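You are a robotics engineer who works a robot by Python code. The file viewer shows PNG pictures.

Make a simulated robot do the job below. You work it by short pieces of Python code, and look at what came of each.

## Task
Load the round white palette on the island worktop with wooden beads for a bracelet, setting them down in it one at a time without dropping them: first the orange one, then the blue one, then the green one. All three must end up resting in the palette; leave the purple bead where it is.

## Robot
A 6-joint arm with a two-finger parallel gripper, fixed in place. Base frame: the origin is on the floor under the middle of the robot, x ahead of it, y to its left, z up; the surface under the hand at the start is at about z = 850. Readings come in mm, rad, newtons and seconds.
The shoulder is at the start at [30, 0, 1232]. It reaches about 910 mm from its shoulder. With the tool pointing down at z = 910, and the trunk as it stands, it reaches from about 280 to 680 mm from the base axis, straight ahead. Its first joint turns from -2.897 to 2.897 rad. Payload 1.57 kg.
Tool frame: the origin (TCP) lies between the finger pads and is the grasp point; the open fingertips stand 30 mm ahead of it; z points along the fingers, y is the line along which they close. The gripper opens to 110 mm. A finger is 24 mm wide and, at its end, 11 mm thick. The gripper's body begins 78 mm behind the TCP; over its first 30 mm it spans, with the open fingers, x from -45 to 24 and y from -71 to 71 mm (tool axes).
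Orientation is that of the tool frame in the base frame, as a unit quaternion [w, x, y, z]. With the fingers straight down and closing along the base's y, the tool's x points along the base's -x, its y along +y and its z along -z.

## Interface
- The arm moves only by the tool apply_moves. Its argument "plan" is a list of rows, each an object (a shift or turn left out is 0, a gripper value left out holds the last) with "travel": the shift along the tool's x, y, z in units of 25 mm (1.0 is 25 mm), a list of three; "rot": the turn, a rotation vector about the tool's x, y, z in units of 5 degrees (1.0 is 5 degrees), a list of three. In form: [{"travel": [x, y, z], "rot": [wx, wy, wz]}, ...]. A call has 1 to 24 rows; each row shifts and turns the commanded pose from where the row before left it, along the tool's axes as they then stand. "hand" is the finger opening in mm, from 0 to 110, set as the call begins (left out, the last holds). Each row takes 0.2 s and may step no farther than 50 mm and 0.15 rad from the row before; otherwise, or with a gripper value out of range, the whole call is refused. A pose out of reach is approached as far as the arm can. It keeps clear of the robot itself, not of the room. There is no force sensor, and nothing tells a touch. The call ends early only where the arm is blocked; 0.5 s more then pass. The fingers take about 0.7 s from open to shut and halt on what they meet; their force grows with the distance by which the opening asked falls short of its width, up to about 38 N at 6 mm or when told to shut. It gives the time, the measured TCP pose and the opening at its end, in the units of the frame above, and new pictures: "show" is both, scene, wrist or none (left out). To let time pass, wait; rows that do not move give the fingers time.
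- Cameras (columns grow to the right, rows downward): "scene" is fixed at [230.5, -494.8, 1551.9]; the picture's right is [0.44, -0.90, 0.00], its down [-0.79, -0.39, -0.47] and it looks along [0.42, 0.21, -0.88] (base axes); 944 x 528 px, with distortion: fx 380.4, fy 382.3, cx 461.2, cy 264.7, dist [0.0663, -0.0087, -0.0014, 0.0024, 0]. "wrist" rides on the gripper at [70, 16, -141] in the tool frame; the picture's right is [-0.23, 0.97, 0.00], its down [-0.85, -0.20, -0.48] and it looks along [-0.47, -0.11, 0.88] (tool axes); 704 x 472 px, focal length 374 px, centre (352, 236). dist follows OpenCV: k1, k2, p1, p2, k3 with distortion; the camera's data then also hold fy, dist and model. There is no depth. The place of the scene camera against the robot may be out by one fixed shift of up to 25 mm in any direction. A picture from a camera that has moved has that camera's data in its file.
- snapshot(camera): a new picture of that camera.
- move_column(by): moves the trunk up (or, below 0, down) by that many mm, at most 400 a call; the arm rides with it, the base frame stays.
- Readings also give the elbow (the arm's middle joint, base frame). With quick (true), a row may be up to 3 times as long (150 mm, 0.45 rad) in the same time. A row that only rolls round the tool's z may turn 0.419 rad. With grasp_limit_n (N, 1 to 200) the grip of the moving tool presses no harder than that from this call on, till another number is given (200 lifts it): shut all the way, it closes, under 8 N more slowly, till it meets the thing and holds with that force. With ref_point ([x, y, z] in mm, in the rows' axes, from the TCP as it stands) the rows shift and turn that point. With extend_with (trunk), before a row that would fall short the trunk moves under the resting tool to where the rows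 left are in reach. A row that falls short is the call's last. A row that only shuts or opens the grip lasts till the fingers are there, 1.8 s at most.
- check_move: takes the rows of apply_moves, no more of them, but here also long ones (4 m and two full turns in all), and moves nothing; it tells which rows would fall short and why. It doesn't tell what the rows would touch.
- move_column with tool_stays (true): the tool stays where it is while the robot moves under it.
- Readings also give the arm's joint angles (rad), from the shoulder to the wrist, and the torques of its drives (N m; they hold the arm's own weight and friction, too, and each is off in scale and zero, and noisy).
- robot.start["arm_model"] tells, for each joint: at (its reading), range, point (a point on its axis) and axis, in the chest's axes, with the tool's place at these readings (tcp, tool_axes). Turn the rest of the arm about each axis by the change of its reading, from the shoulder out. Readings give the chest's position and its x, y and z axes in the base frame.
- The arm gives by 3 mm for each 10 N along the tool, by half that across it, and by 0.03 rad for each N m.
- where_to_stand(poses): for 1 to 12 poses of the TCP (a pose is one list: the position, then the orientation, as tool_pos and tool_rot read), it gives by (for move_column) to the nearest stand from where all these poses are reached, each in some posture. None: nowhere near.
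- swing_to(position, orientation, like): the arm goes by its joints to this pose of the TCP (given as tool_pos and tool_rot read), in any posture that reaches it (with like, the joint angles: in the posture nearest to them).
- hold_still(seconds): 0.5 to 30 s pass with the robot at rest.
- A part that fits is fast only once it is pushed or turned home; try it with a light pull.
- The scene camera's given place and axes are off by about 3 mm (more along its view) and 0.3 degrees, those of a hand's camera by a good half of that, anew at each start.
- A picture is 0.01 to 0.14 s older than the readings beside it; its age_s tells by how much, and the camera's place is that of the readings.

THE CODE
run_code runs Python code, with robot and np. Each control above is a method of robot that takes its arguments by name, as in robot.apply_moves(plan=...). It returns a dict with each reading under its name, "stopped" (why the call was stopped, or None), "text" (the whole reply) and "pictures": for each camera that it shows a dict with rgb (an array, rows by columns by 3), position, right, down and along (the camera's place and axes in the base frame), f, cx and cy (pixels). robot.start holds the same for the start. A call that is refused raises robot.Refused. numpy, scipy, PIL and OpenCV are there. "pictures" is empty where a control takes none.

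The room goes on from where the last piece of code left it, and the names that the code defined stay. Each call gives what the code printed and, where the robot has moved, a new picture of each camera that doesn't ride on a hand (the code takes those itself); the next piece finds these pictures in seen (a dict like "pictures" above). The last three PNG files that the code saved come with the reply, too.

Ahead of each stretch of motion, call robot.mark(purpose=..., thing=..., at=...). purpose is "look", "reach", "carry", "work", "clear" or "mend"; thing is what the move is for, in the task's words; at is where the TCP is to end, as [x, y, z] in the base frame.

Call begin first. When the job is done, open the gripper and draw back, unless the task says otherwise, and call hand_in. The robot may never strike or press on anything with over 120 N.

Request:
begin()

```text
The code runs in /workdir/runs/start0.
clock: 0.0
tool_pos: [475.9, 31.1, 1056.4]
tool_rot: [0.001, 0.0, 1.0, 0.002]
width: 110.1
joint angles: [-0.073, 0.536, 0.0, 1.866, -0.223, 0.862, -0.154]
joint torques: [-0.48, -12.06, 0.51, -5.38, 0.09, 0.14, -0.04]
elbow: [235.5, 15.2, 1507.5]
trunk travel left (down, up): [-225.0, 365.0]
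chest position: [-0.3, -1.4, 1231.4]
chest axes: [[1.0, 0.0, 0.0], [0.0, 1.0, 0.0022], [0.0, -0.0022, 1.0]]
at 0 s; pictures: scene
```

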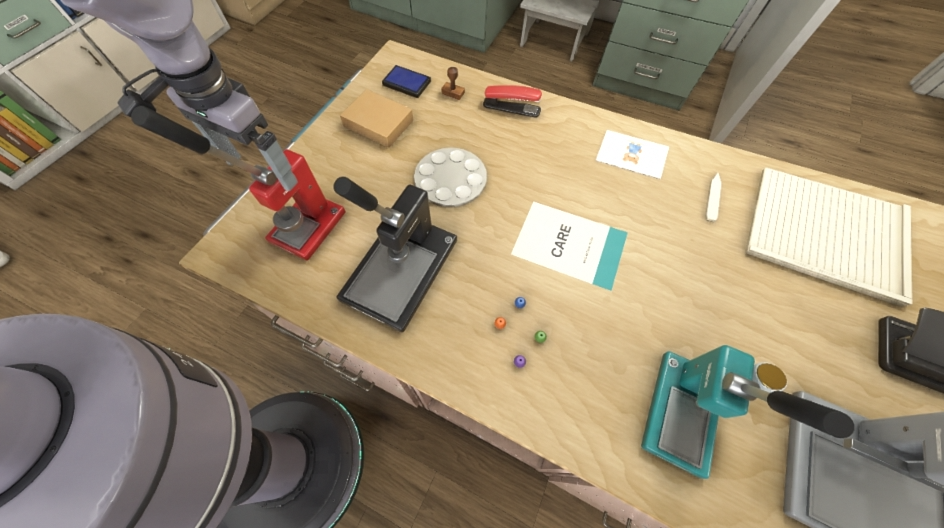

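```python
import numpy as np, cv2
from PIL import Image
for k,v in robot.start.items():
    if k!='pictures': print(k, v)
print({k:{kk:(vv if kk!='rgb' else vv.shape) for kk,vv in v.items()} for k,v in robot.start['pictures'].items()})
s=robot.snapshot(camera='scene'); w=robot.snapshot(camera='wrist')
S=s['pictures']['scene']; W=w['pictures']['wrist']
print({kk:(vv if kk!='rgb' else vv.shape) for kk,vv in W.items()})
Image.fromarray(W['rgb']).save('w0.png')
im=Image.fromarray(S['rgb'])
im.crop((320,120,600,400)).resize((1120,1120),Image.BICUBIC).save('s0.png')
```

```text
stopped None
text clock: 0.0
tool_pos: [475.9, 31.1, 1056.4]
tool_rot: [0.001, 0.0, 1.0, 0.002]
width: 110.1
joint angles: [-0.073, 0.536, 0.0, 1.866, -0.223, 0.862, -0.154]
joint torques: [-0.48, -12.06, 0.51, -5.38, 0.09, 0.14, -0.04]
elbow: [235.5, 15.2, 1507.5]
trunk travel left (down, up): [-225.0, 365.0]
chest position: [-0.3, -1.4, 1231.4]
chest axes: [[1.0, 0.0, 0.0], [0.0, 1.0, 0.0022], [0.0, -0.0022, 1.0]]
clock 0.0
tool_pos [475.9, 31.1, 1056.4]
tool_rot [0.001, 0.0, 1.0, 0.002]
width 110.1
joint angles [-0.073, 0.536, 0.0, 1.866, -0.223, 0.862, -0.154]
joint torques [-0.48, -12.06, 0.51, -5.38, 0.09, 0.14, -0.04]
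elbow [235.5, 15.2, 1507.5]
trunk travel left (down, up) [-225.0, 365.0]
chest position [-0.3, -1.4, 1231.4]
chest axes [[1.0, 0.0, 0.0], [0.0, 1.0, 0.0022], [0.0, -0.0022, 1.0]]
arm_model {'at': [-0.07278, 0.53512, 0.0, 1.86523, -0.2241, 0.86272, -0.15429], 'range': [[-2.86234, 2.86234], [-1.46608, 2.05949], [0.0, 0.0], [0.03491, 2.56563], [-2.86234, 2.86234], [-2.86234, 2.86234], [-3.00197, 3.00197]], 'point': [[30.0, 2.1, -161.9], [30.0, 2.4, 0.0], [82.4, 6.4, 88.6], [235.9, 18.0, 276.6], [331.0, 24.8, 226.4], [476.1, 35.1, 67.5], [476.1, 35.0, -2.5]], 'axis': [[0.0, -0.0022, -1.0], [-0.0727, 0.9974, -0.0022], [0.0, 0.0, 0.0], [-0.0727, 0.9974, -0.0022], [0.6734, 0.0475, -0.7378], [0.1338, 0.8552, -0.5008], [0.0002, -0.0007, -1.0]], 'slides': [False, False, False, False, False, False, False], 'tcp': [476.1, 34.9, -175.5], 'tool_axes': [[-1.0, 0.0008, -0.0002], [0.0008, 1.0, -0.0007], [0.0002, -0.0007, -1.0]]}
{'scene': {'position': array([ 230.5, -494.8, 1551.9]), 'right': array([ 0.44 , -0.898,  0.   ]), 'down': array([-0.7935, -0.3887, -0.4683]), 'along': array([ 0.4205,  0.206 , -0.8836]), 'f': 380.4, 'cx': 461.2, 'cy': 264.7, 'fy': 382.3, 'dist': array([ 0.0663, -0.0087, -0.0014,  0.0024,  0.    ]), 'model': 'radial', 'age_s': 0.099, 'rgb': (528, 944, 3)}, 'wrist': {'position': array([ 407.6,   45.4, 1198.6]), 'right': array([0.2278, 0.9737, 0.0037]), 'down': array([ 0.8552, -0.2019,  0.4773]), 'along': array([ 0.4656, -0.1056, -0.8787]), 'f': 374.1, 'cx': 352.0, 'cy': 236.0, 'age_s': 0.032, 'rgb': (472, 704, 3)}}
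{'position': array([ 407.6,   45.4, 1198.6]), 'right': array([0.2278, 0.9737, 0.0037]), 'down': array([ 0.8552, -0.2019,  0.4773]), 'along': array([ 0.4656, -0.1056, -0.8787]), 'f': 374.1, 'cx': 352.0, 'cy': 236.0, 'age_s': 0.032, 'rgb': (472, 704, 3)}
at 0 s; pictures: w0.png, s0.png
```

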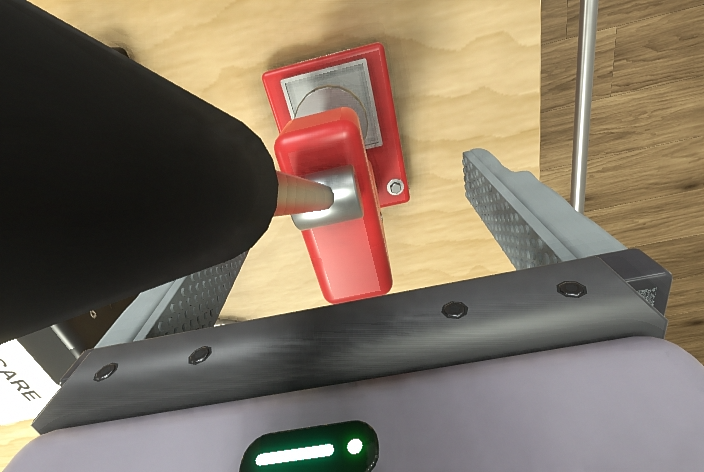

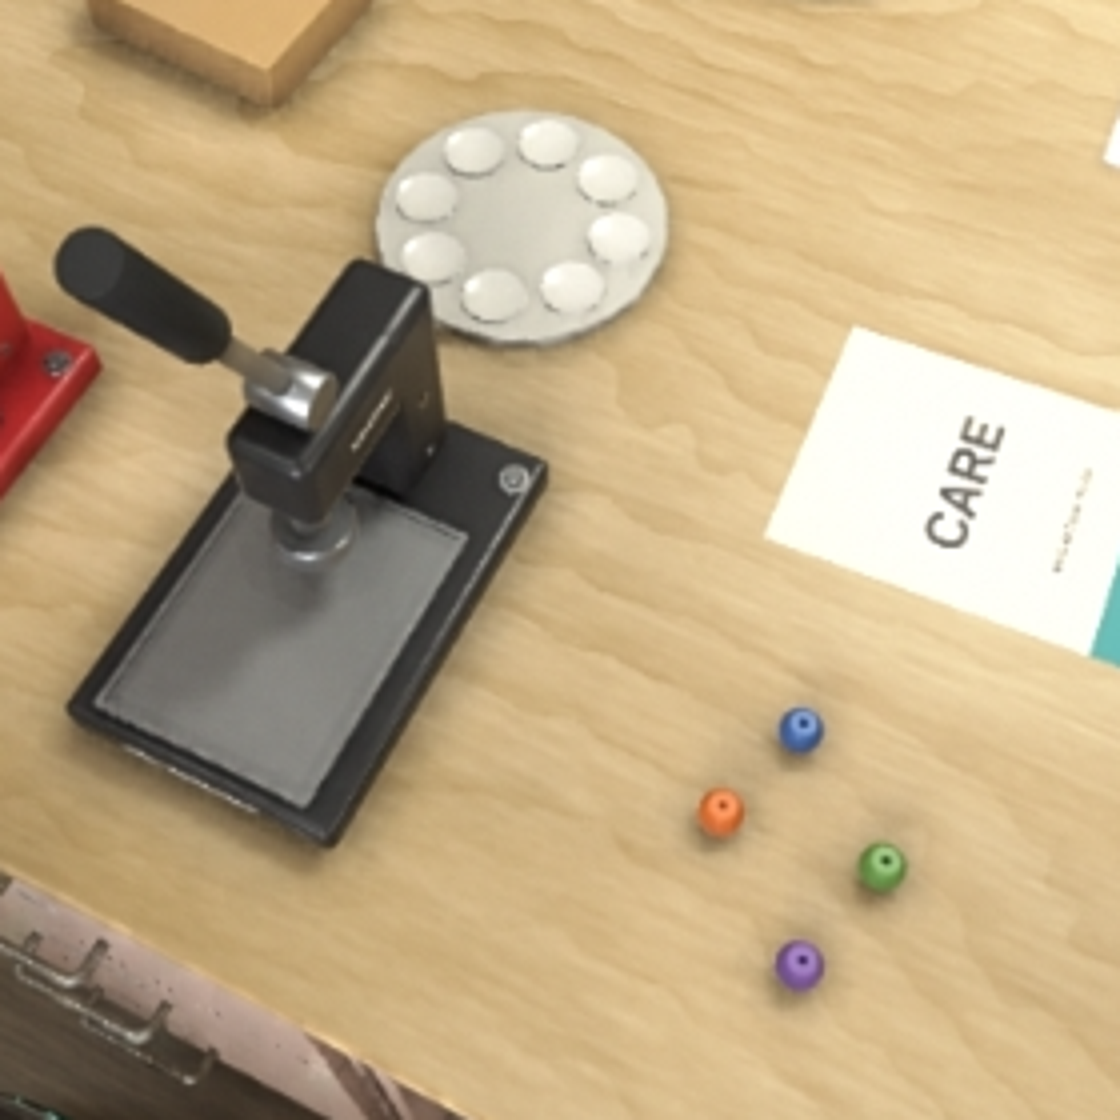

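```python
def ray(P,u,v):
    if 'dist' in P:
        K=np.array([[P['f'],0,P['cx']],[0,P.get('fy',P['f']),P['cy']],[0,0,1]])
        x,y=cv2.undistortPoints(np.array([[[u,v]]],float),K,np.array(P['dist'],float))[0,0]
    else:
        x=(u-P['cx'])/P['f']; y=(v-P['cy'])/P['f']
    d=x*np.array(P['right'])+y*np.array(P['down'])+np.array(P['along'])
    return np.array(P['position']),d/np.linalg.norm(d)
def onz(P,u,v,z):
    o,d=ray(P,u,v); return o+d*(z-o[2])/d[2]
def proj(P,X):
    X=np.atleast_2d(X)-P['position']
    c=np.stack([X@P['right'],X@P['down'],X@P['along']],1)
    K=np.array([[P['f'],0,P['cx']],[0,P.get('fy',P['f']),P['cy']],[0,0,1]])
    return cv2.projectPoints(c,np.zeros(3),np.zeros(3),K,np.array(P.get('dist',np.zeros(5)),float))[0][:,0]
def tri(rs):
    A=np.zeros((3,3));b=np.zeros(3)
    for o,d in rs:
        M=np.eye(3)-np.outer(d,d);A+=M;b+=M@o
    X=np.linalg.solve(A,b)
    return X,[float(np.linalg.norm(np.cross(X-o,d))) for o,d in rs]
def crop(P,box,sc,name):
    im=Image.fromarray(P['rgb']).crop(box); im.resize((im.width*sc,im.height*sc),Image.BICUBIC).save(name)
for n,(u,v) in dict(o=(500,323),b=(520,302.5),g=(540.5,336.5),p=(520,361.3)).items():
    print(n,onz(S,u,v,860))
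print('pal',onz(S,450.5,176.8,855),onz(S,414,176,855),onz(S,487,175,855))
print('black base',[onz(S,u,v,865).round() for u,v in [(337.5,297),(402,330),(457,236)]])
print('red base',[onz(S,u,v,865).round() for u,v in [(265,238),(305,258),(345,210)]])
print('edge',[onz(S,u,v,850).round() for u,v in [(180,263),(390,41),(600,505)]])
print(proj(S,[[475.9,31.1,1056.4],[475.9,31.1+55,1026],[475.9,31.1-55,1026],W['position']]))
crop(S,(90,20,370,290),4,'s1.png')
crop(S,(400,135,500,220),10,'s2.png')
```

```text
o [ 480.10369644 -454.56600228  860.        ]
b [ 535.60413745 -473.00726771  860.        ]
g [ 489.37752717 -532.3016412   860.        ]
p [ 429.90405767 -515.21055493  860.        ]
pal [ 759.89019655 -207.33139153  855.        ] [ 724.1130193  -129.22029739  855.        ] [ 802.34696412 -282.16855668  855.        ]
black base [array([ 388., -150.,  865.]), array([ 385., -296.,  865.]), array([ 615., -296.,  865.])]
red base [array([433.,  62., 865.]), array([430., -41., 865.]), array([566., -46., 865.])]
edge [array([315., 185., 850.]), array([1134.,  181.,  850.]), array([ 285., -704.,  850.])]
[[243.44577831 163.95102975]
 [227.10684092 165.21290573]
 [278.55274378 187.8119307 ]
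 [136.88731099 115.80107891]]
at 0 s; pictures: s1.png, s2.png
```

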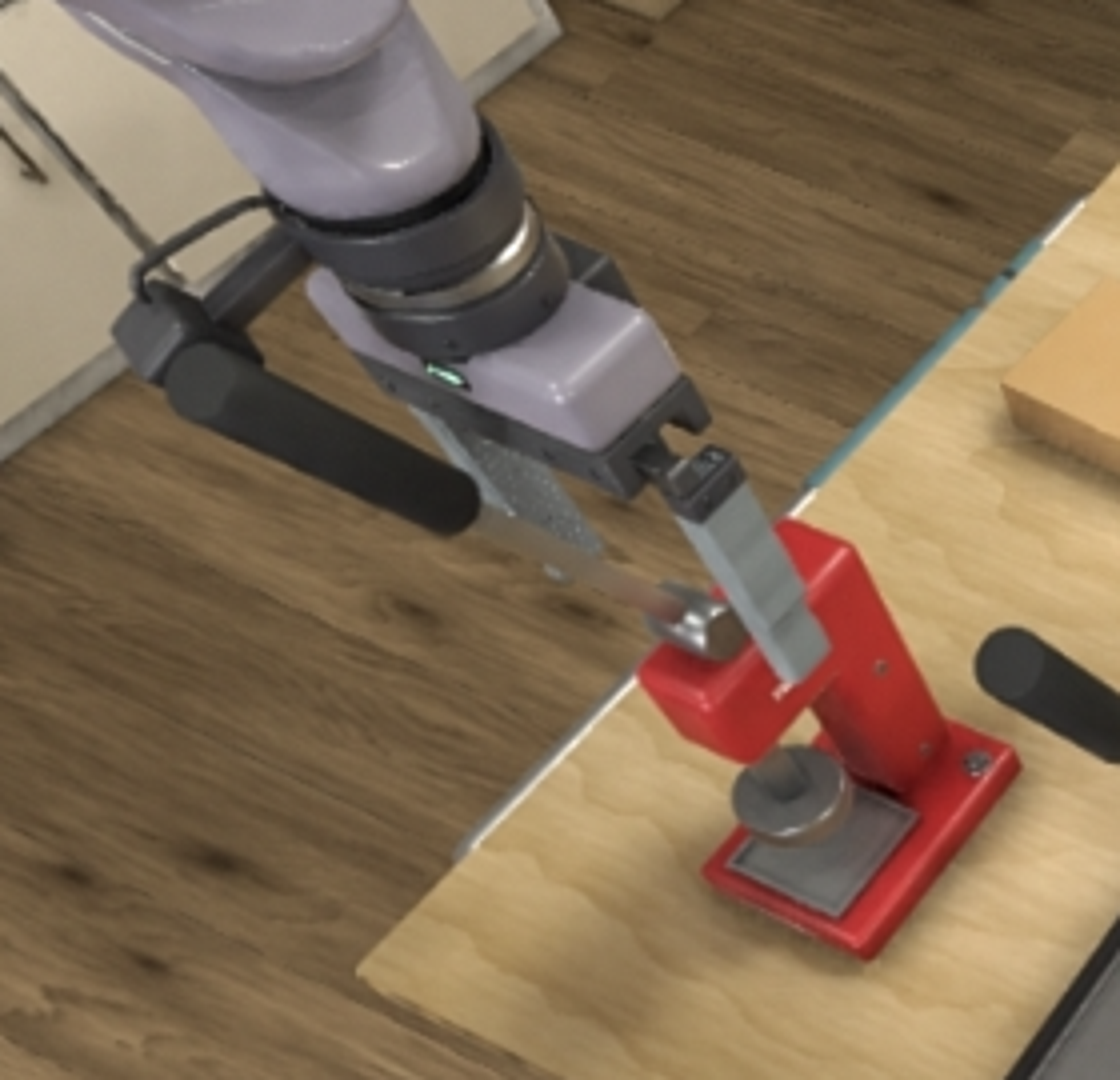

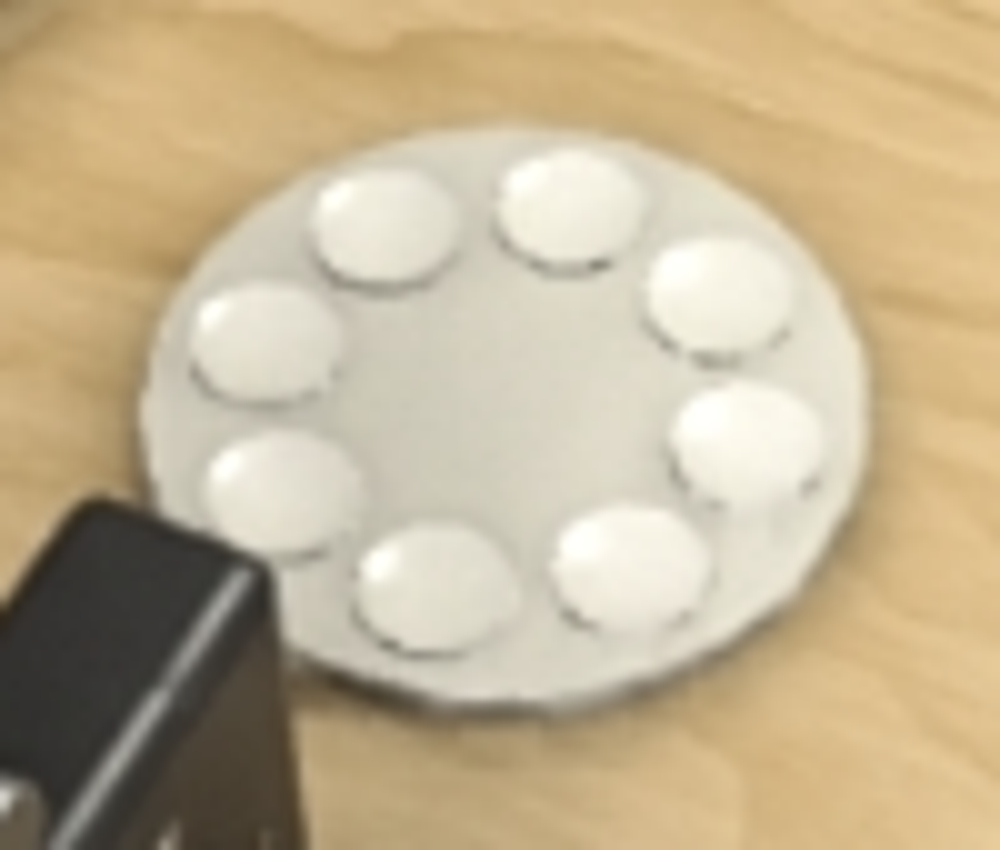

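```python
print('hub',tri([ray(S,265,175),ray(W,328,197)]))
print('grip low',tri([ray(S,203,146),ray(W,262,190)]))
print('bolt',tri([ray(S,90+977/4,20+764/4),ray(W,395,186)]))
def ony(P,u,v,y):
    o,d=ray(P,u,v); return o+d*(y-o[1])/d[1]
for y in (0,10,20): print('red handle top',ony(S,140,115,y), 'hub',ony(S,265,175,y))
for y in (-215,-225,-235): 
    print('black top',ony(S,343,186,y).round(),'hub',ony(S,392,217,y).round(),'col top back',ony(S,418,188,y).round(),'front',ony(S,386,233,y).round())
print('teal base',[onz(S,u,v,865).round() for u,v in [(643,447),(709,477),(665,352)]])
for y in (-810,-830): 
    print('teal top',ony(S,840,425,y).round(),'hub',ony(S,737,386,y).round())
from scipy.spatial.transform import Rotation as Ro
def quat(R):
    q=Ro.from_matrix(R).as_quat(); return [float(q[3]),float(q[0]),float(q[1]),float(q[2])]
def Rq(q): return Ro.from_quat([q[1],q[2],q[3],q[0]]).as_matrix()
R0=np.diag([-1.,1,-1])
def ori(yaw,tilt=0,az=None):
    # yaw about base z; tilt: fingers point outward toward azimuth az
    if az is None: az=yaw
    a=np.radians(az)
    ax=np.array([np.sin(a),-np.cos(a),0])
    return Ro.from_rotvec(ax*np.radians(tilt)).as_matrix()@Ro.from_euler('z',yaw,degrees=True).as_matrix()@R0
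print(ori(0,20))
for t in (0,10,20,30):
    for p,y in (([480,-454,880],-40),([489,-532,880],-45),([760,-207,885],-15),([720,-230,885],-15)):
        r=robot.where_to_stand(poses=[p+quat(ori(y,t))])
        print(t,p,r['text'])
```

```text
hub (array([ 483.08337458,   16.55086558, 1021.89115229]), [6.204155624915808, 6.204155624915829])
grip low (array([ 434.1385959 ,   21.92738917, 1131.57637891]), [4.500320271719653, 4.5003202717196835])
bolt (array([604.18949815,  60.93973187, 734.57417476]), [9.94144857022155, 9.941448570221542])
red handle top [ 3.95881866e+02 -5.68434189e-14  1.22697311e+03] hub [ 480.70506284    0.         1040.77711025]
red handle top [ 399.22426461   10.         1220.40628183] hub [ 485.76175368   10.         1030.44722161]
red handle top [ 402.56666288   20.         1213.83944906] hub [ 490.81844453   20.         1020.11733298]
black top [ 453. -215. 1160.] hub [ 525. -215.  999.] col top back [ 615. -215.  978.] front [ 499. -215.  983.]
black top [ 445. -225. 1174.] hub [ 514. -225. 1018.] col top back [ 601. -225.  999.] front [ 490. -225. 1003.]
black top [ 437. -235. 1188.] hub [ 504. -235. 1038.] col top back [ 587. -235. 1019.] front [ 480. -235. 1023.]
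teal base [array([ 390., -739.,  865.]), array([ 395., -835.,  865.]), array([ 559., -739.,  865.])]
teal top [ 438. -810. 1124.] hub [ 514. -810.  951.]
teal top [ 451. -830. 1097.] hub [ 531. -830.  913.]
[[-0.93969262  0.          0.34202014]
 [ 0.          1.          0.        ]
 [-0.34202014  0.         -0.93969262]]
0 [480, -454, 880] by: None
0 [489, -532, 880] by: None
0 [760, -207, 885] by: None
0 [720, -230, 885] by: None
10 [480, -454, 880] by: -100.0
10 [489, -532, 880] by: None
10 [760, -207, 885] by: None
10 [720, -230, 885] by: None
20 [480, -454, 880] by: -100.0
20 [489, -532, 880] by: -100.0
20 [760, -207, 885] by: None
20 [720, -230, 885] by: None
30 [480, -454, 880] by: -100.0
30 [489, -532, 880] by: -100.0
30 [760, -207, 885] by: None
30 [720, -230, 885] by: -100.0
at 0 s; pictures: scene
```

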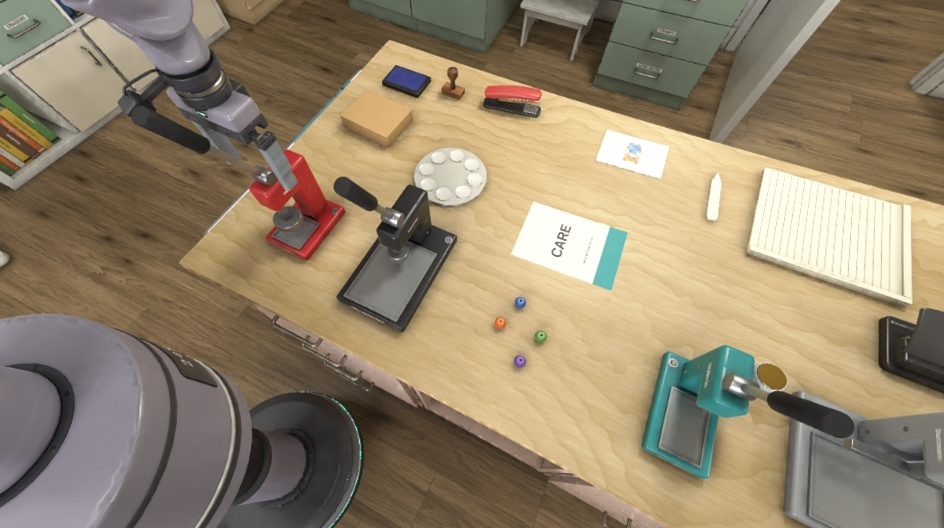

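```python
from scipy.optimize import least_squares
from scipy.interpolate import CubicSpline, PchipInterpolator
AM=robot.start['arm_model']
q0=np.array(AM['at']); PT=np.array(AM['point']); AX=np.array(AM['axis'])
CH=np.array(robot.start['chest position']); CA=np.array(robot.start['chest axes']).T
def fk(q,dz=0):
    R=np.eye(3);t=np.zeros(3);pts=[]
    for i in range(7):
        pts.append(R@PT[i]+t)
        if i==2: continue
        Ri=Ro.from_rotvec(AX[i]/np.linalg.norm(AX[i])*(q[i]-q0[i])).as_matrix()
        t=R@(PT[i]-Ri@PT[i])+t; R=R@Ri
    c=CH+[0,0,dz]
    return CA@(R@np.array(AM['tcp'])+t)+c, CA@R@np.array(AM['tool_axes']).T, np.array(pts)@CA.T+c
idx=[0,1,3,4,5,6]
def ik(p,R,q,dz=0):
    def f(x):
        qq=np.zeros(7);qq[idx]=x
        pp,RR,_=fk(qq,dz)
        return np.r_[pp-p,200*Ro.from_matrix(RR.T@R).as_rotvec()]
    lo=np.array(AM['range'])[idx]
    r=least_squares(f,np.clip(np.array(q)[idx],lo[:,0]+1e-4,lo[:,1]-1e-4),bounds=(lo[:,0],lo[:,1]))
    qq=np.zeros(7);qq[idx]=r.x
    return qq,np.linalg.norm(r.fun)
def seg(a,b,n=25): return np.linspace(np.array(a,float),np.array(b,float),n)
OBS={'redH':(seg([484,12,1025],[400,12,1220]),14),'blkH':(seg([514,-225,1018],[443,-225,1178]),14),
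     'blkC':(np.r_[seg([505,-225,975],[590,-225,975]),seg([590,-225,975],[590,-225,870])],35),
     'redC':(seg([480,12,985],[545,12,985]),35),
     'teal':(np.r_[seg([480,-787,985],[420,-787,1155]),seg([480,-787,970],[540,-787,970])],30)}
def body(q,dz=0,w=45):
    p,R,pts=fk(q,dz)
    T=lambda a: p+np.atleast_2d(a)@R.T
    return {'upper':(seg(pts[1],pts[3]),65),'fore':(seg(pts[3],pts[5]),55),'wrist':(seg(pts[5],T([0,0,-120])[0]),48),
      'palm':(np.r_[T(seg([-28,-60,-95],[-28,60,-95])),T(seg([8,-60,-95],[8,60,-95]))],18),
      'cam':(T(seg([76,17,-152],[30,8,-175])),22),
      'fing':(np.r_[T(seg([0,w/2+8,20],[0,w/2+10,-78])),T(seg([0,-w/2-8,20],[0,-w/2-10,-78]))],14)}
def clear(q,dz=0,w=45):
    best=[]
    for bn,(B,rb) in body(q,dz,w).items():
        for on,(O,ro) in OBS.items():
            best.append((round(float(np.min(np.linalg.norm(B[:,None]-O[None],axis=2))-rb-ro)),bn,on))
    return sorted(best)[:2]
print(fk(q0)[0],clear(q0,w=110))
def pose_for(b,t,yaw=None,g=np.array([0,0,22.])):
    az=np.degrees(np.arctan2(b[1],b[0]))
    R=ori(az if yaw is None else yaw,t); return np.array(b)-R@g,R
for n,b in dict(o=[480,-454,861],b=[536,-473,861],g=[489,-532,861],pc=[760,-207,868],pn=[710,-195,868],pn2=[735,-235,868]).items():
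    for t in (15,20,25,30):
        p,R=pose_for(b,t)
        q,e=ik(p,R,[-np.arctan2(b[1],b[0]),1.2,0,1,0,.6,0])
        print(n,t,q.round(2),round(e,1),clear(q))
```

```text
[ 475.8       33.8861  1055.97678] [(-5, 'wrist', 'redH'), (1, 'cam', 'redH')]
o 15 [ 0.79  1.18  0.    1.22 -0.12  0.55 -0.19] 0.0 [(72, 'fore', 'blkH'), (107, 'palm', 'blkC')]
o 20 [ 0.8   1.15  0.    1.34 -0.05  0.35 -0.17] 0.0 [(70, 'fore', 'blkH'), (101, 'palm', 'blkC')]
o 25 [ 0.8   1.12  0.    1.44  0.08  0.16 -0.2 ] 0.0 [(69, 'fore', 'blkH'), (96, 'palm', 'blkC')]
o 30 [ 0.8   1.11  0.    1.53 -0.73 -0.04  0.71] 0.0 [(70, 'fore', 'blkH'), (92, 'palm', 'blkC')]
b 15 [ 0.76  1.36  0.    0.81 -0.2   0.82 -0.26] 0.0 [(53, 'fore', 'blkH'), (107, 'upper', 'blkH')]
b 20 [ 0.76  1.29  0.    0.99 -0.13  0.59 -0.2 ] 0.0 [(54, 'fore', 'blkH'), (104, 'cam', 'blkC')]
b 25 [ 0.76  1.25  0.    1.13 -0.05  0.37 -0.17] 0.0 [(53, 'fore', 'blkH'), (99, 'cam', 'blkC')]
b 30 [ 0.76  1.22  0.    1.25  0.08  0.18 -0.19] 0.0 [(52, 'fore', 'blkH'), (95, 'cam', 'blkC')]
g 15 [ 0.86  1.41  0.    0.7  -0.22  0.9  -0.28] 0.0 [(100, 'fore', 'blkH'), (126, 'upper', 'blkH')]
g 20 [ 0.86  1.33  0.    0.91 -0.14  0.64 -0.22] 0.0 [(102, 'fore', 'blkH'), (140, 'upper', 'blkH')]
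g 25 [ 0.87  1.28  0.    1.06 -0.06  0.42 -0.18] 0.0 [(102, 'fore', 'blkH'), (150, 'upper', 'blkH')]
g 30 [ 0.87  1.24  0.    1.19  0.05  0.22 -0.19] 0.0 [(102, 'fore', 'blkH'), (155, 'cam', 'blkC')]
pc 15 [ 0.28  1.63  0.    0.22 -0.29  1.1  -0.31] 23.7 [(31, 'cam', 'blkC'), (31, 'fore', 'blkH')]
pc 20 [ 0.28  1.64  0.    0.22 -0.28  1.05 -0.3 ] 10.0 [(29, 'cam', 'blkC'), (30, 'fore', 'blkH')]
pc 25 [ 0.28  1.53  0.    0.47 -0.2   0.82 -0.23] 0.0 [(26, 'cam', 'blkC'), (32, 'fore', 'blkH')]
pc 30 [ 0.28  1.42  0.    0.75 -0.12  0.52 -0.16] 0.0 [(22, 'cam', 'blkC'), (22, 'wrist', 'blkC')]
pn 15 [ 0.28  1.42  0.    0.66 -0.24  0.93 -0.26] 0.0 [(15, 'wrist', 'blkC'), (17, 'palm', 'blkC')]
pn 20 [ 0.28  1.33  0.    0.88 -0.16  0.67 -0.19] 0.0 [(6, 'wrist', 'blkC'), (7, 'palm', 'blkC')]
pn 25 [ 0.28  1.27  0.    1.04 -0.1   0.45 -0.14] 0.0 [(-3, 'wrist', 'blkC'), (-2, 'palm', 'blkC')]
pn 30 [ 0.28  1.24  0.    1.17 -0.02  0.24 -0.11] 0.0 [(-11, 'palm', 'blkC'), (-10, 'wrist', 'blkC')]
pn2 15 [ 0.32  1.63  0.    0.22 -0.31  1.15 -0.33] 13.2 [(7, 'cam', 'blkC'), (9, 'fore', 'blkH')]
pn2 20 [ 0.32  1.59  0.    0.33 -0.27  1.03 -0.29] 0.0 [(4, 'cam', 'blkC'), (10, 'fore', 'blkH')]
pn2 25 [ 0.33  1.42  0.    0.72 -0.16  0.66 -0.19] 0.0 [(-2, 'cam', 'blkC'), (7, 'wrist', 'blkC')]
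pn2 30 [ 0.33  1.35  0.    0.9  -0.08  0.42 -0.14] 0.0 [(-6, 'wrist', 'blkC'), (-5, 'cam', 'blkC')]
at 0 s; pictures: none, as the robot has not moved
```

```python
from scipy.spatial.transform import RotationSpline
state={'p':np.array(robot.start['tool_pos']),'R':Rq(robot.start['tool_rot']),'q':np.array(robot.start['joint angles']),'dz':0}
def path(wps,n=None,v=38.,ease=(1,1),start=None):
    p0,Rs=(state['p'],state['R']) if start is None else start
    P=np.array([p0]+[w[0] for w in wps],float); Rr=Ro.from_matrix([Rs]+[w[1] for w in wps])
    d=np.maximum(np.linalg.norm(np.diff(P,axis=0),axis=1),[300*(Rr[i].inv()*Rr[i+1]).magnitude() for i in range(len(P)-1)])
    s=np.r_[0,np.cumsum(d)]
    sp=PchipInterpolator(s,P); 
    rv=(Rr[0].inv()*Rr).as_rotvec(); rp=PchipInterpolator(s,rv)
    if n is None: n=int(np.ceil(s[-1]/v))+2
    w=np.ones(n)
    for k,f in enumerate((.3,.65)):
        if k<n:
            if ease[0]: w[k]=min(w[k],f)
            if ease[1]: w[-1-k]=min(w[-1-k],f)
    u=np.cumsum(w)/w.sum()*s[-1]
    return [(sp(x),(Rr[0]*Ro.from_rotvec(rp(x))).as_matrix()) for x in u]
def rows(ps):
    p,R=state['p'],state['R'];out=[]
    for pp,RR in ps:
        out.append({'travel':(R.T@(pp-p)/25).round(4).tolist(),'rot':(np.degrees(Ro.from_matrix(R.T@RR).as_rotvec())/5).round(4).tolist()})
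        p,R=pp,RR
    return out
def sim(ps,w=45,q=None,dz=None):
    q=state['q'] if q is None else q
    dz=state['dz'] if dz is None else dz
    for p,R in ps:
        q,e=ik(p,R,q,dz); print(p.round(),q.round(2),round(e,1),clear(q,dz,w))
    return q
def go(ps,**kw):
    r=robot.apply_moves(plan=rows(ps),**kw)
    state['p'],state['R']=ps[-1]; state['q']=np.array(r['joint angles']); state['dz']=r['chest position'][2]-CH[2]
    print(r['text'],'\nstopped',r['stopped'],'err',(np.array(r['tool_pos'])-state['p']).round(1),np.degrees(Ro.from_matrix(Rq(r['tool_rot'])@state['R'].T).as_rotvec()).round(2))
    return r
ps=path([([495,39,1105],ori(0,0)),([555,25,1165],ori(-2,6)),([595,-80,1175],ori(-9,14)),([590,-200,1160],ori(-19,18))])
sim(ps,110); print(len(ps)); print(robot.check_move(plan=rows(ps))['text'])
```

```text
[ 479.   34. 1068.] [-0.07  0.52  0.    1.85 -0.23  0.9  -0.17] 0.0 [(1, 'wrist', 'redH'), (2, 'cam', 'redH')]
[ 488.   38. 1091.] [-0.08  0.5   0.    1.79 -0.26  0.99 -0.19] 0.0 [(14, 'cam', 'redH'), (15, 'fing', 'redH')]
[ 507.   38. 1123.] [-0.08  0.5   0.    1.68 -0.31  1.12 -0.22] 0.0 [(36, 'fing', 'redH'), (39, 'cam', 'redH')]
[ 537.   32. 1153.] [-0.06  0.5   0.    1.57 -0.33  1.19 -0.24] 0.0 [(67, 'cam', 'redH'), (73, 'fing', 'redH')]
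[ 560.   21. 1167.] [-0.04  0.51  0.    1.5  -0.34  1.18 -0.23] 0.0 [(79, 'cam', 'redH'), (98, 'wrist', 'redH')]
[ 578.   -8. 1171.] [ 0.01  0.53  0.    1.47 -0.32  1.14 -0.24] 0.0 [(83, 'cam', 'redH'), (112, 'wrist', 'redH')]
[ 591.  -50. 1174.] [ 0.09  0.54  0.    1.45 -0.31  1.09 -0.26] 0.0 [(91, 'cam', 'redH'), (128, 'wrist', 'redH')]
[ 595.  -90. 1175.] [ 0.16  0.54  0.    1.45 -0.28  1.05 -0.27] 0.0 [(102, 'cam', 'redH'), (116, 'fing', 'blkH')]
[ 595. -126. 1173.] [ 0.22  0.55  0.    1.46 -0.27  1.   -0.27] 0.0 [(98, 'fing', 'blkH'), (111, 'palm', 'blkH')]
[ 593. -164. 1167.] [ 0.29  0.56  0.    1.45 -0.25  0.96 -0.27] 0.0 [(87, 'fing', 'blkH'), (95, 'palm', 'blkH')]
[ 591. -188. 1163.] [ 0.33  0.58  0.    1.45 -0.24  0.94 -0.27] 0.0 [(84, 'fing', 'blkH'), (88, 'palm', 'blkH')]
[ 590. -200. 1160.] [ 0.35  0.58  0.    1.44 -0.24  0.93 -0.27] 0.0 [(84, 'fing', 'blkH'), (86, 'palm', 'blkH')]
12
every row is in reach
at 0 s; pictures: scene
```

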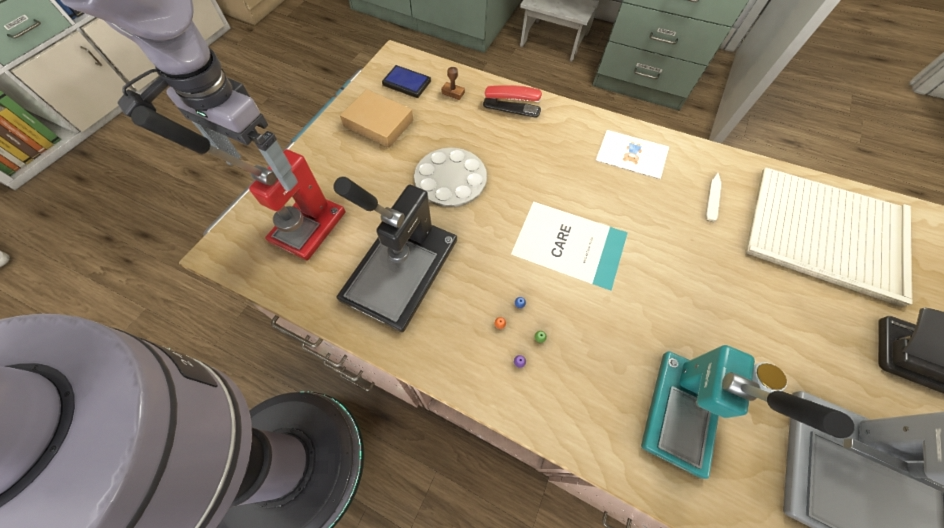

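```python
robot.mark(purpose='reach',thing='orange bead',at=[474,-449,882])
r=go(ps,show='both')
W1=r['pictures']['wrist'];S1=r['pictures']['scene']
crop(W1,(0,0,704,472),2,'w1.png')
```

```text
clock: 2.9
tool_pos: [589.6, -197.4, 1158.7]
tool_rot: [0.154, 0.162, 0.974, -0.026]
width: 110.1
joint angles: [0.339, 0.581, 0.0, 1.45, -0.244, 0.932, -0.257]
joint torques: [-0.2, -14.28, 0.58, -7.48, 0.05, -0.4, -0.05]
elbow: [240.1, -74.0, 1498.6]
joints allow a turn about the tool's z of: [3.142, -2.618]
trunk travel left (down, up): [-225.0, 365.0]
chest position: [-0.2, 0.7, 1232.3]
chest axes: [[1.0, 0.0, 0.0], [0.0, 1.0, 0.0], [0.0, 0.0, 1.0]] 
stopped None err [-0.4  2.6 -1.3] [-0.03  0.04  0.11]
at 3 s; pictures: scene, w1.png
```

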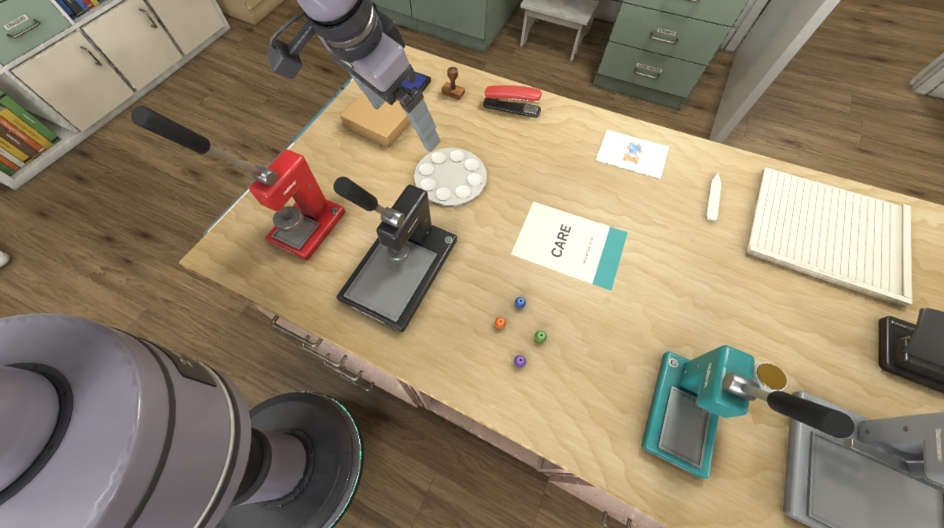

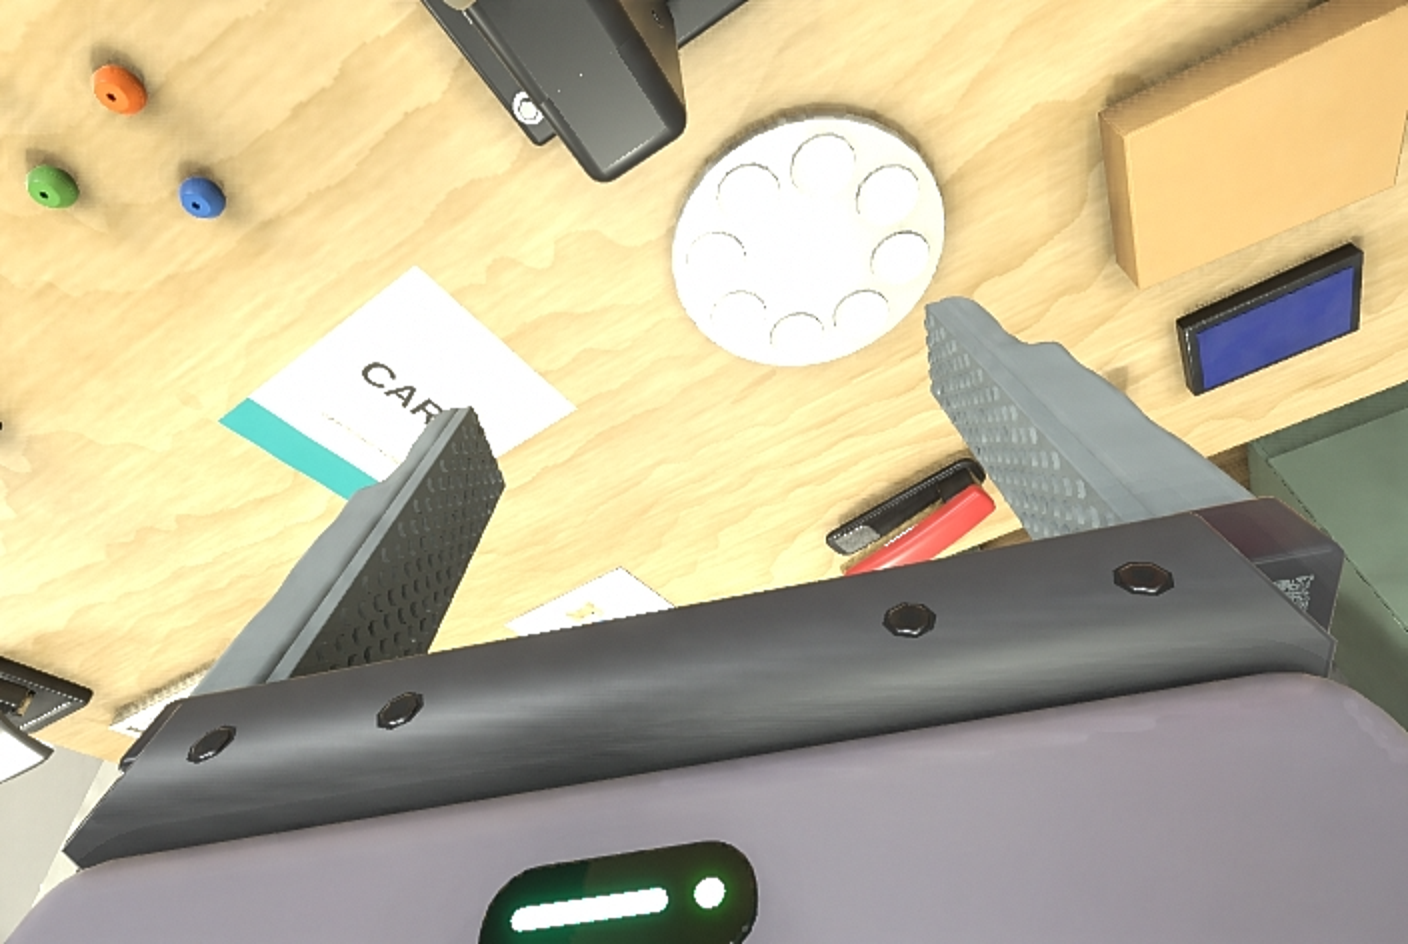

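```python
W1=robot.snapshot(camera='wrist')['pictures']['wrist']
S1=robot.snapshot(camera='scene')['pictures']['scene']
crop(W1,(190,0,490,200),5,'a.png')
crop(W1,(0,10,140,130),8,'b.png')
crop(S1,(240,0,470,260),5,'c.png')
```

```text
at 3 s; pictures: a.png, b.png, c.png
```

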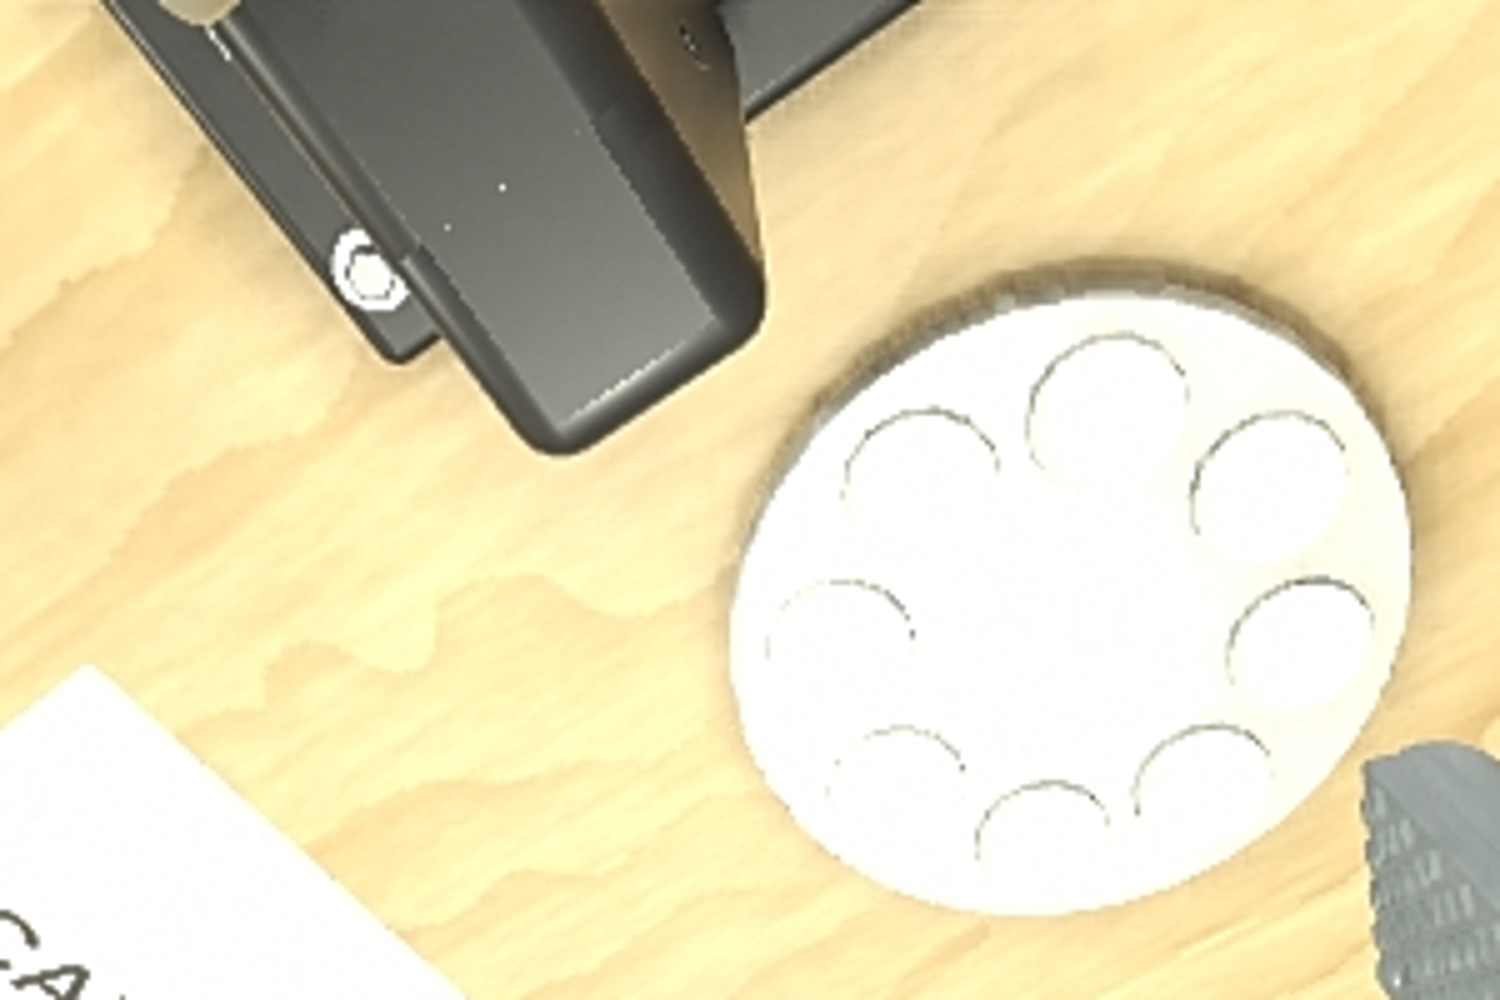

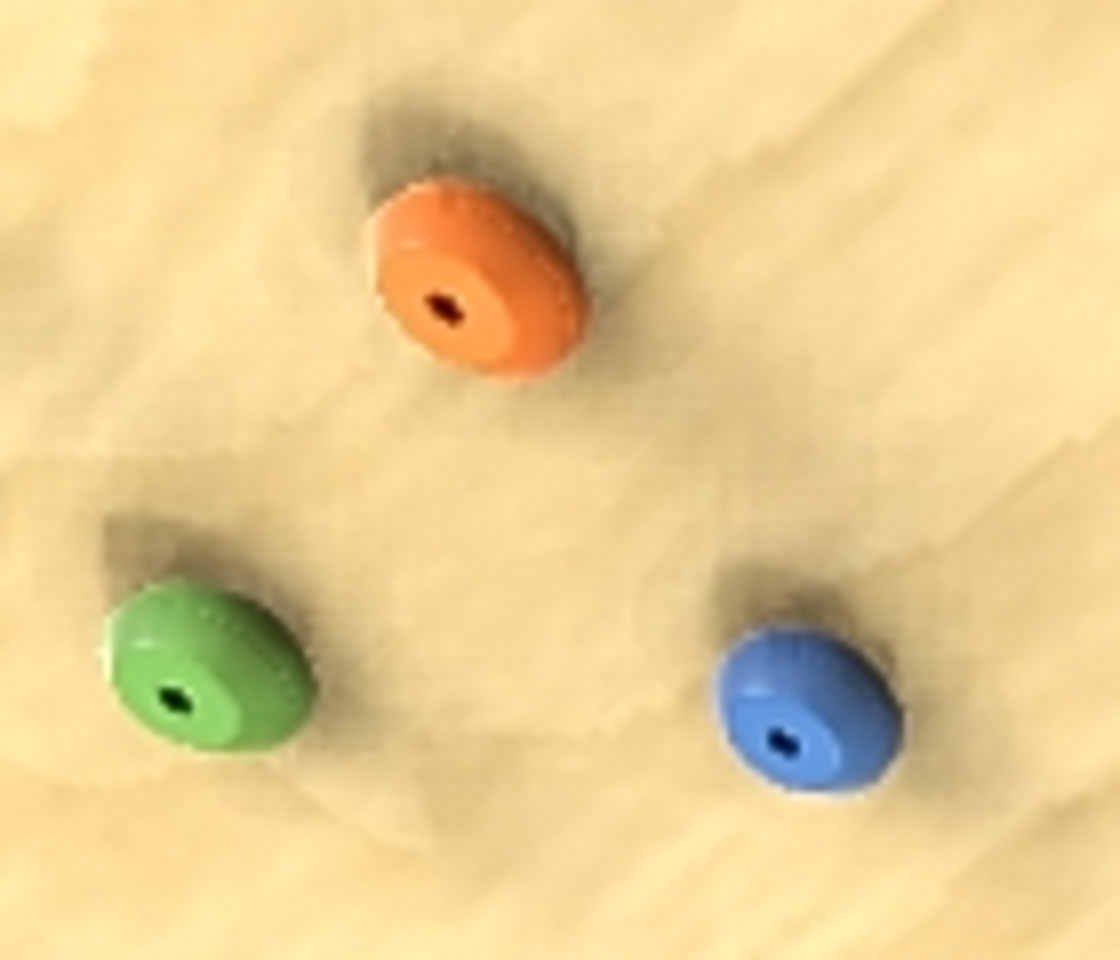

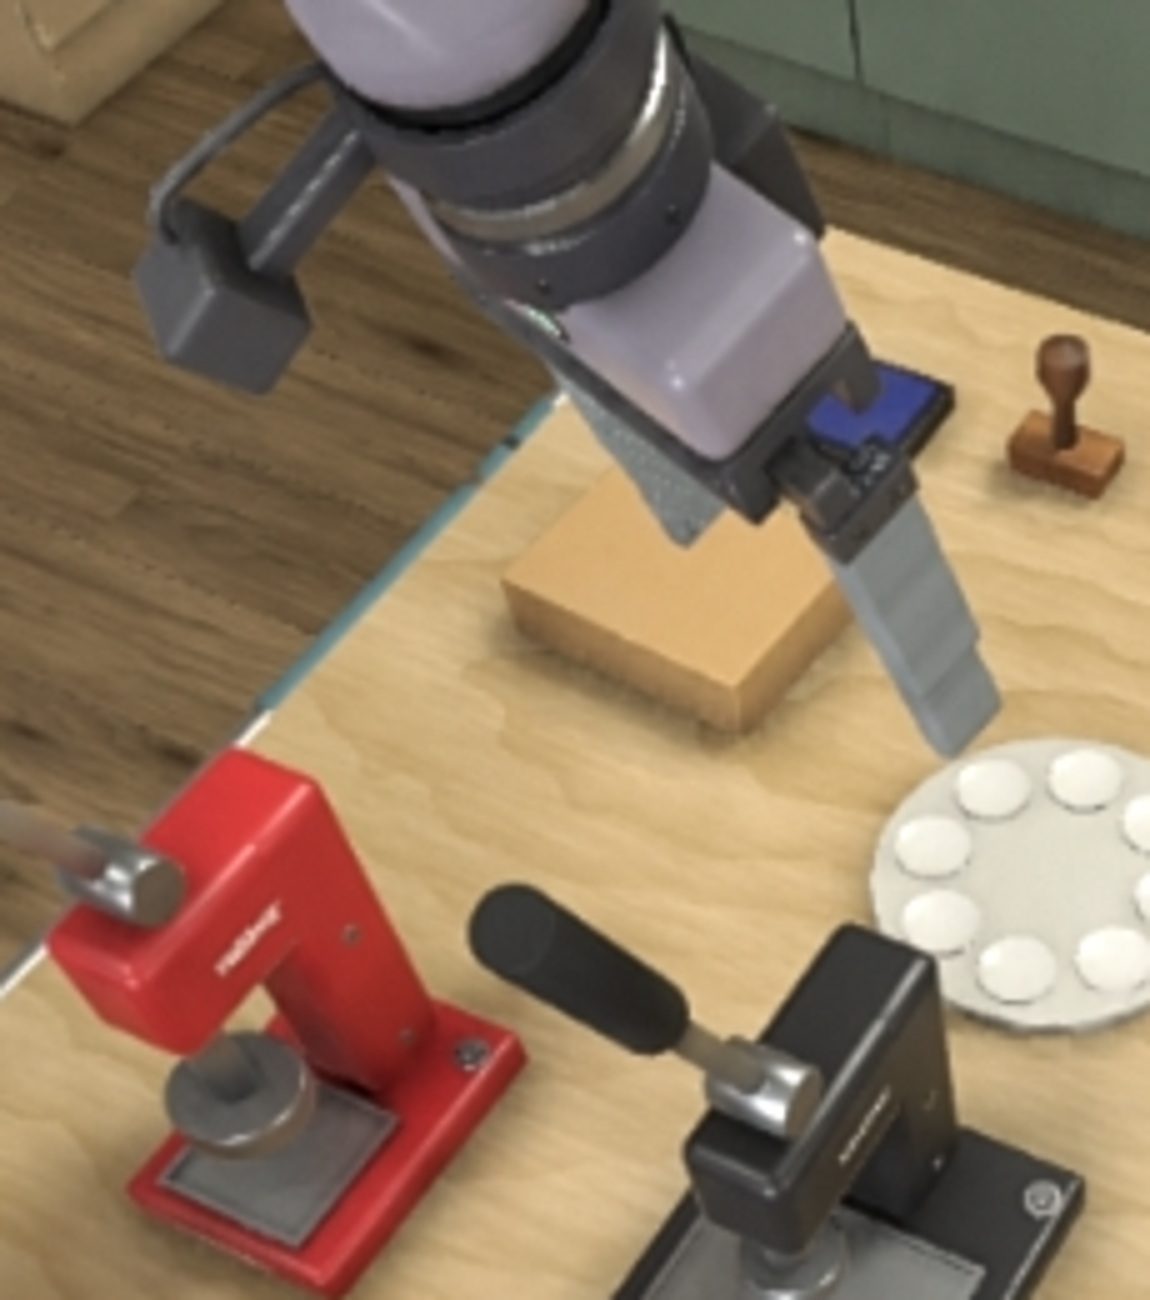

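```python
M={'o':((55.4,48.6),(500.75,321)),'b':((98,102.9),(520.75,300.75)),'g':((21.9,97.5),(541.25,335)),
'bolt':((264,54.4),(448.4,239.4)),'c1':((208,133),(511.5,254.2)),'c2':((288.5,204.5),(533.5,201.7)),'c3':((109.5,210.5),(611,289.5)),
'colm':((302,87),(425,192.4)),'colp':((338.5,64),(410.5,186.5)),'box':((561,67.5),(387.6,137))}
p1=np.array(r['tool_pos']);R1=Rq(r['tool_rot'])
def sh(P,d): Q=dict(P);Q['position']=P['position']+d;return Q
F=[(p1+R1@[11,-63,30],(430,151.4)),(p1+R1@[-11,-63,30],(440,141)),(p1+R1@[11,55,30],(377,109.4))]
def res(d):
    Q=sh(S1,d);o=[]
    for k,(a,b) in M.items():
        X,_=tri([ray(W1,*a),ray(Q,*b)])
        o+=list(proj(W1,X)[0]-a)+list(proj(Q,X)[0]-b)
    for X,b in F: o+=list(0.5*(proj(Q,X)[0]-b))
    return o
f=least_squares(res,np.zeros(3));print(f.x,np.round(f.fun,1))
dS=f.x;Q=sh(S1,dS)
for k,(a,b) in M.items(): print(k,tri([ray(W1,*a),ray(Q,*b)]), onz(W1,*a,850).round(1))
print(proj(W1,[p1+R1@np.array(x) for x in ([12,55,30],[-12,55,30],[12,-55,30],[-12,-55,30])])*2)
```

```text
[  0.66977446  23.59240677 -18.60834584] [ 0.1  0.1 -0.   0.  -0.2 -0.4  0.2 -0.2 -0.2 -0.5  0.2 -0.2  0.   0.2
 -0.1  0.1 -0.  -0.1  0.  -0.  -0.3 -0.7  0.2 -0.4 -0.  -0.1  0.1 -0.1
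 -0.1 -0.2  0.1 -0.  -0.   0.   0.   0.   0.   2.2 -0.6  0.8  0.   0.
  0.2 -0.5 -0.  -0. ]
o (array([ 470.90774866, -432.92137978,  879.83343811]), [0.038696419762347396, 0.03869641976247747]) [ 469.3 -454.6  850. ]
b (array([ 524.13676773, -450.69710466,  878.62112793]), [0.441441113317717, 0.44144111331785335]) [ 526.9 -473.1  850. ]
g (array([ 479.30110039, -507.0633538 ,  879.69089903]), [0.4629327590954961, 0.46293275909549536]) [ 478.8 -534.7  850. ]
bolt (array([ 580.36025445, -271.41748051,  883.12924737]), [0.18729799328884086, 0.1872979932887039]) [ 587.8 -281.9  850. ]
c1 (array([ 618.70598649, -395.18807301,  858.86267227]), [0.05389669730899908, 0.05389669730893612]) [ 621.5 -400.5  850. ]
c2 (array([ 762.75573696, -387.51249508,  857.83722919]), [0.9563052956110705, 0.9563052956112763]) [ 769.  -392.5  850. ]
c3 (array([ 628.34761764, -594.78396834,  862.17897488]), [0.14040002919996708, 0.14040002920006442]) [ 632.6 -608.2  850. ]
colm (array([ 586.38757438, -226.20406556,  998.73619116]), [0.14088457638753285, 0.14088457638781107]) [ 638.3 -269.6  850. ]
colp (array([ 588.49515133, -195.14331285,  995.39963315]), [0.019198558208116223, 0.019198558208172675]) [ 639.5 -220.6  850. ]
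box (array([763.69529897, -17.78570489, 881.40161787]), [2.2827295797506046, 2.2827295797505336]) [782.7  -7.1 850. ]
[[923.82404871 294.91955203]
 [932.70138178 388.8885947 ]
 [477.42547107 395.04496772]
 [511.05655469 477.58804119]]
at 3 s; pictures: none, as the robot has not moved
```

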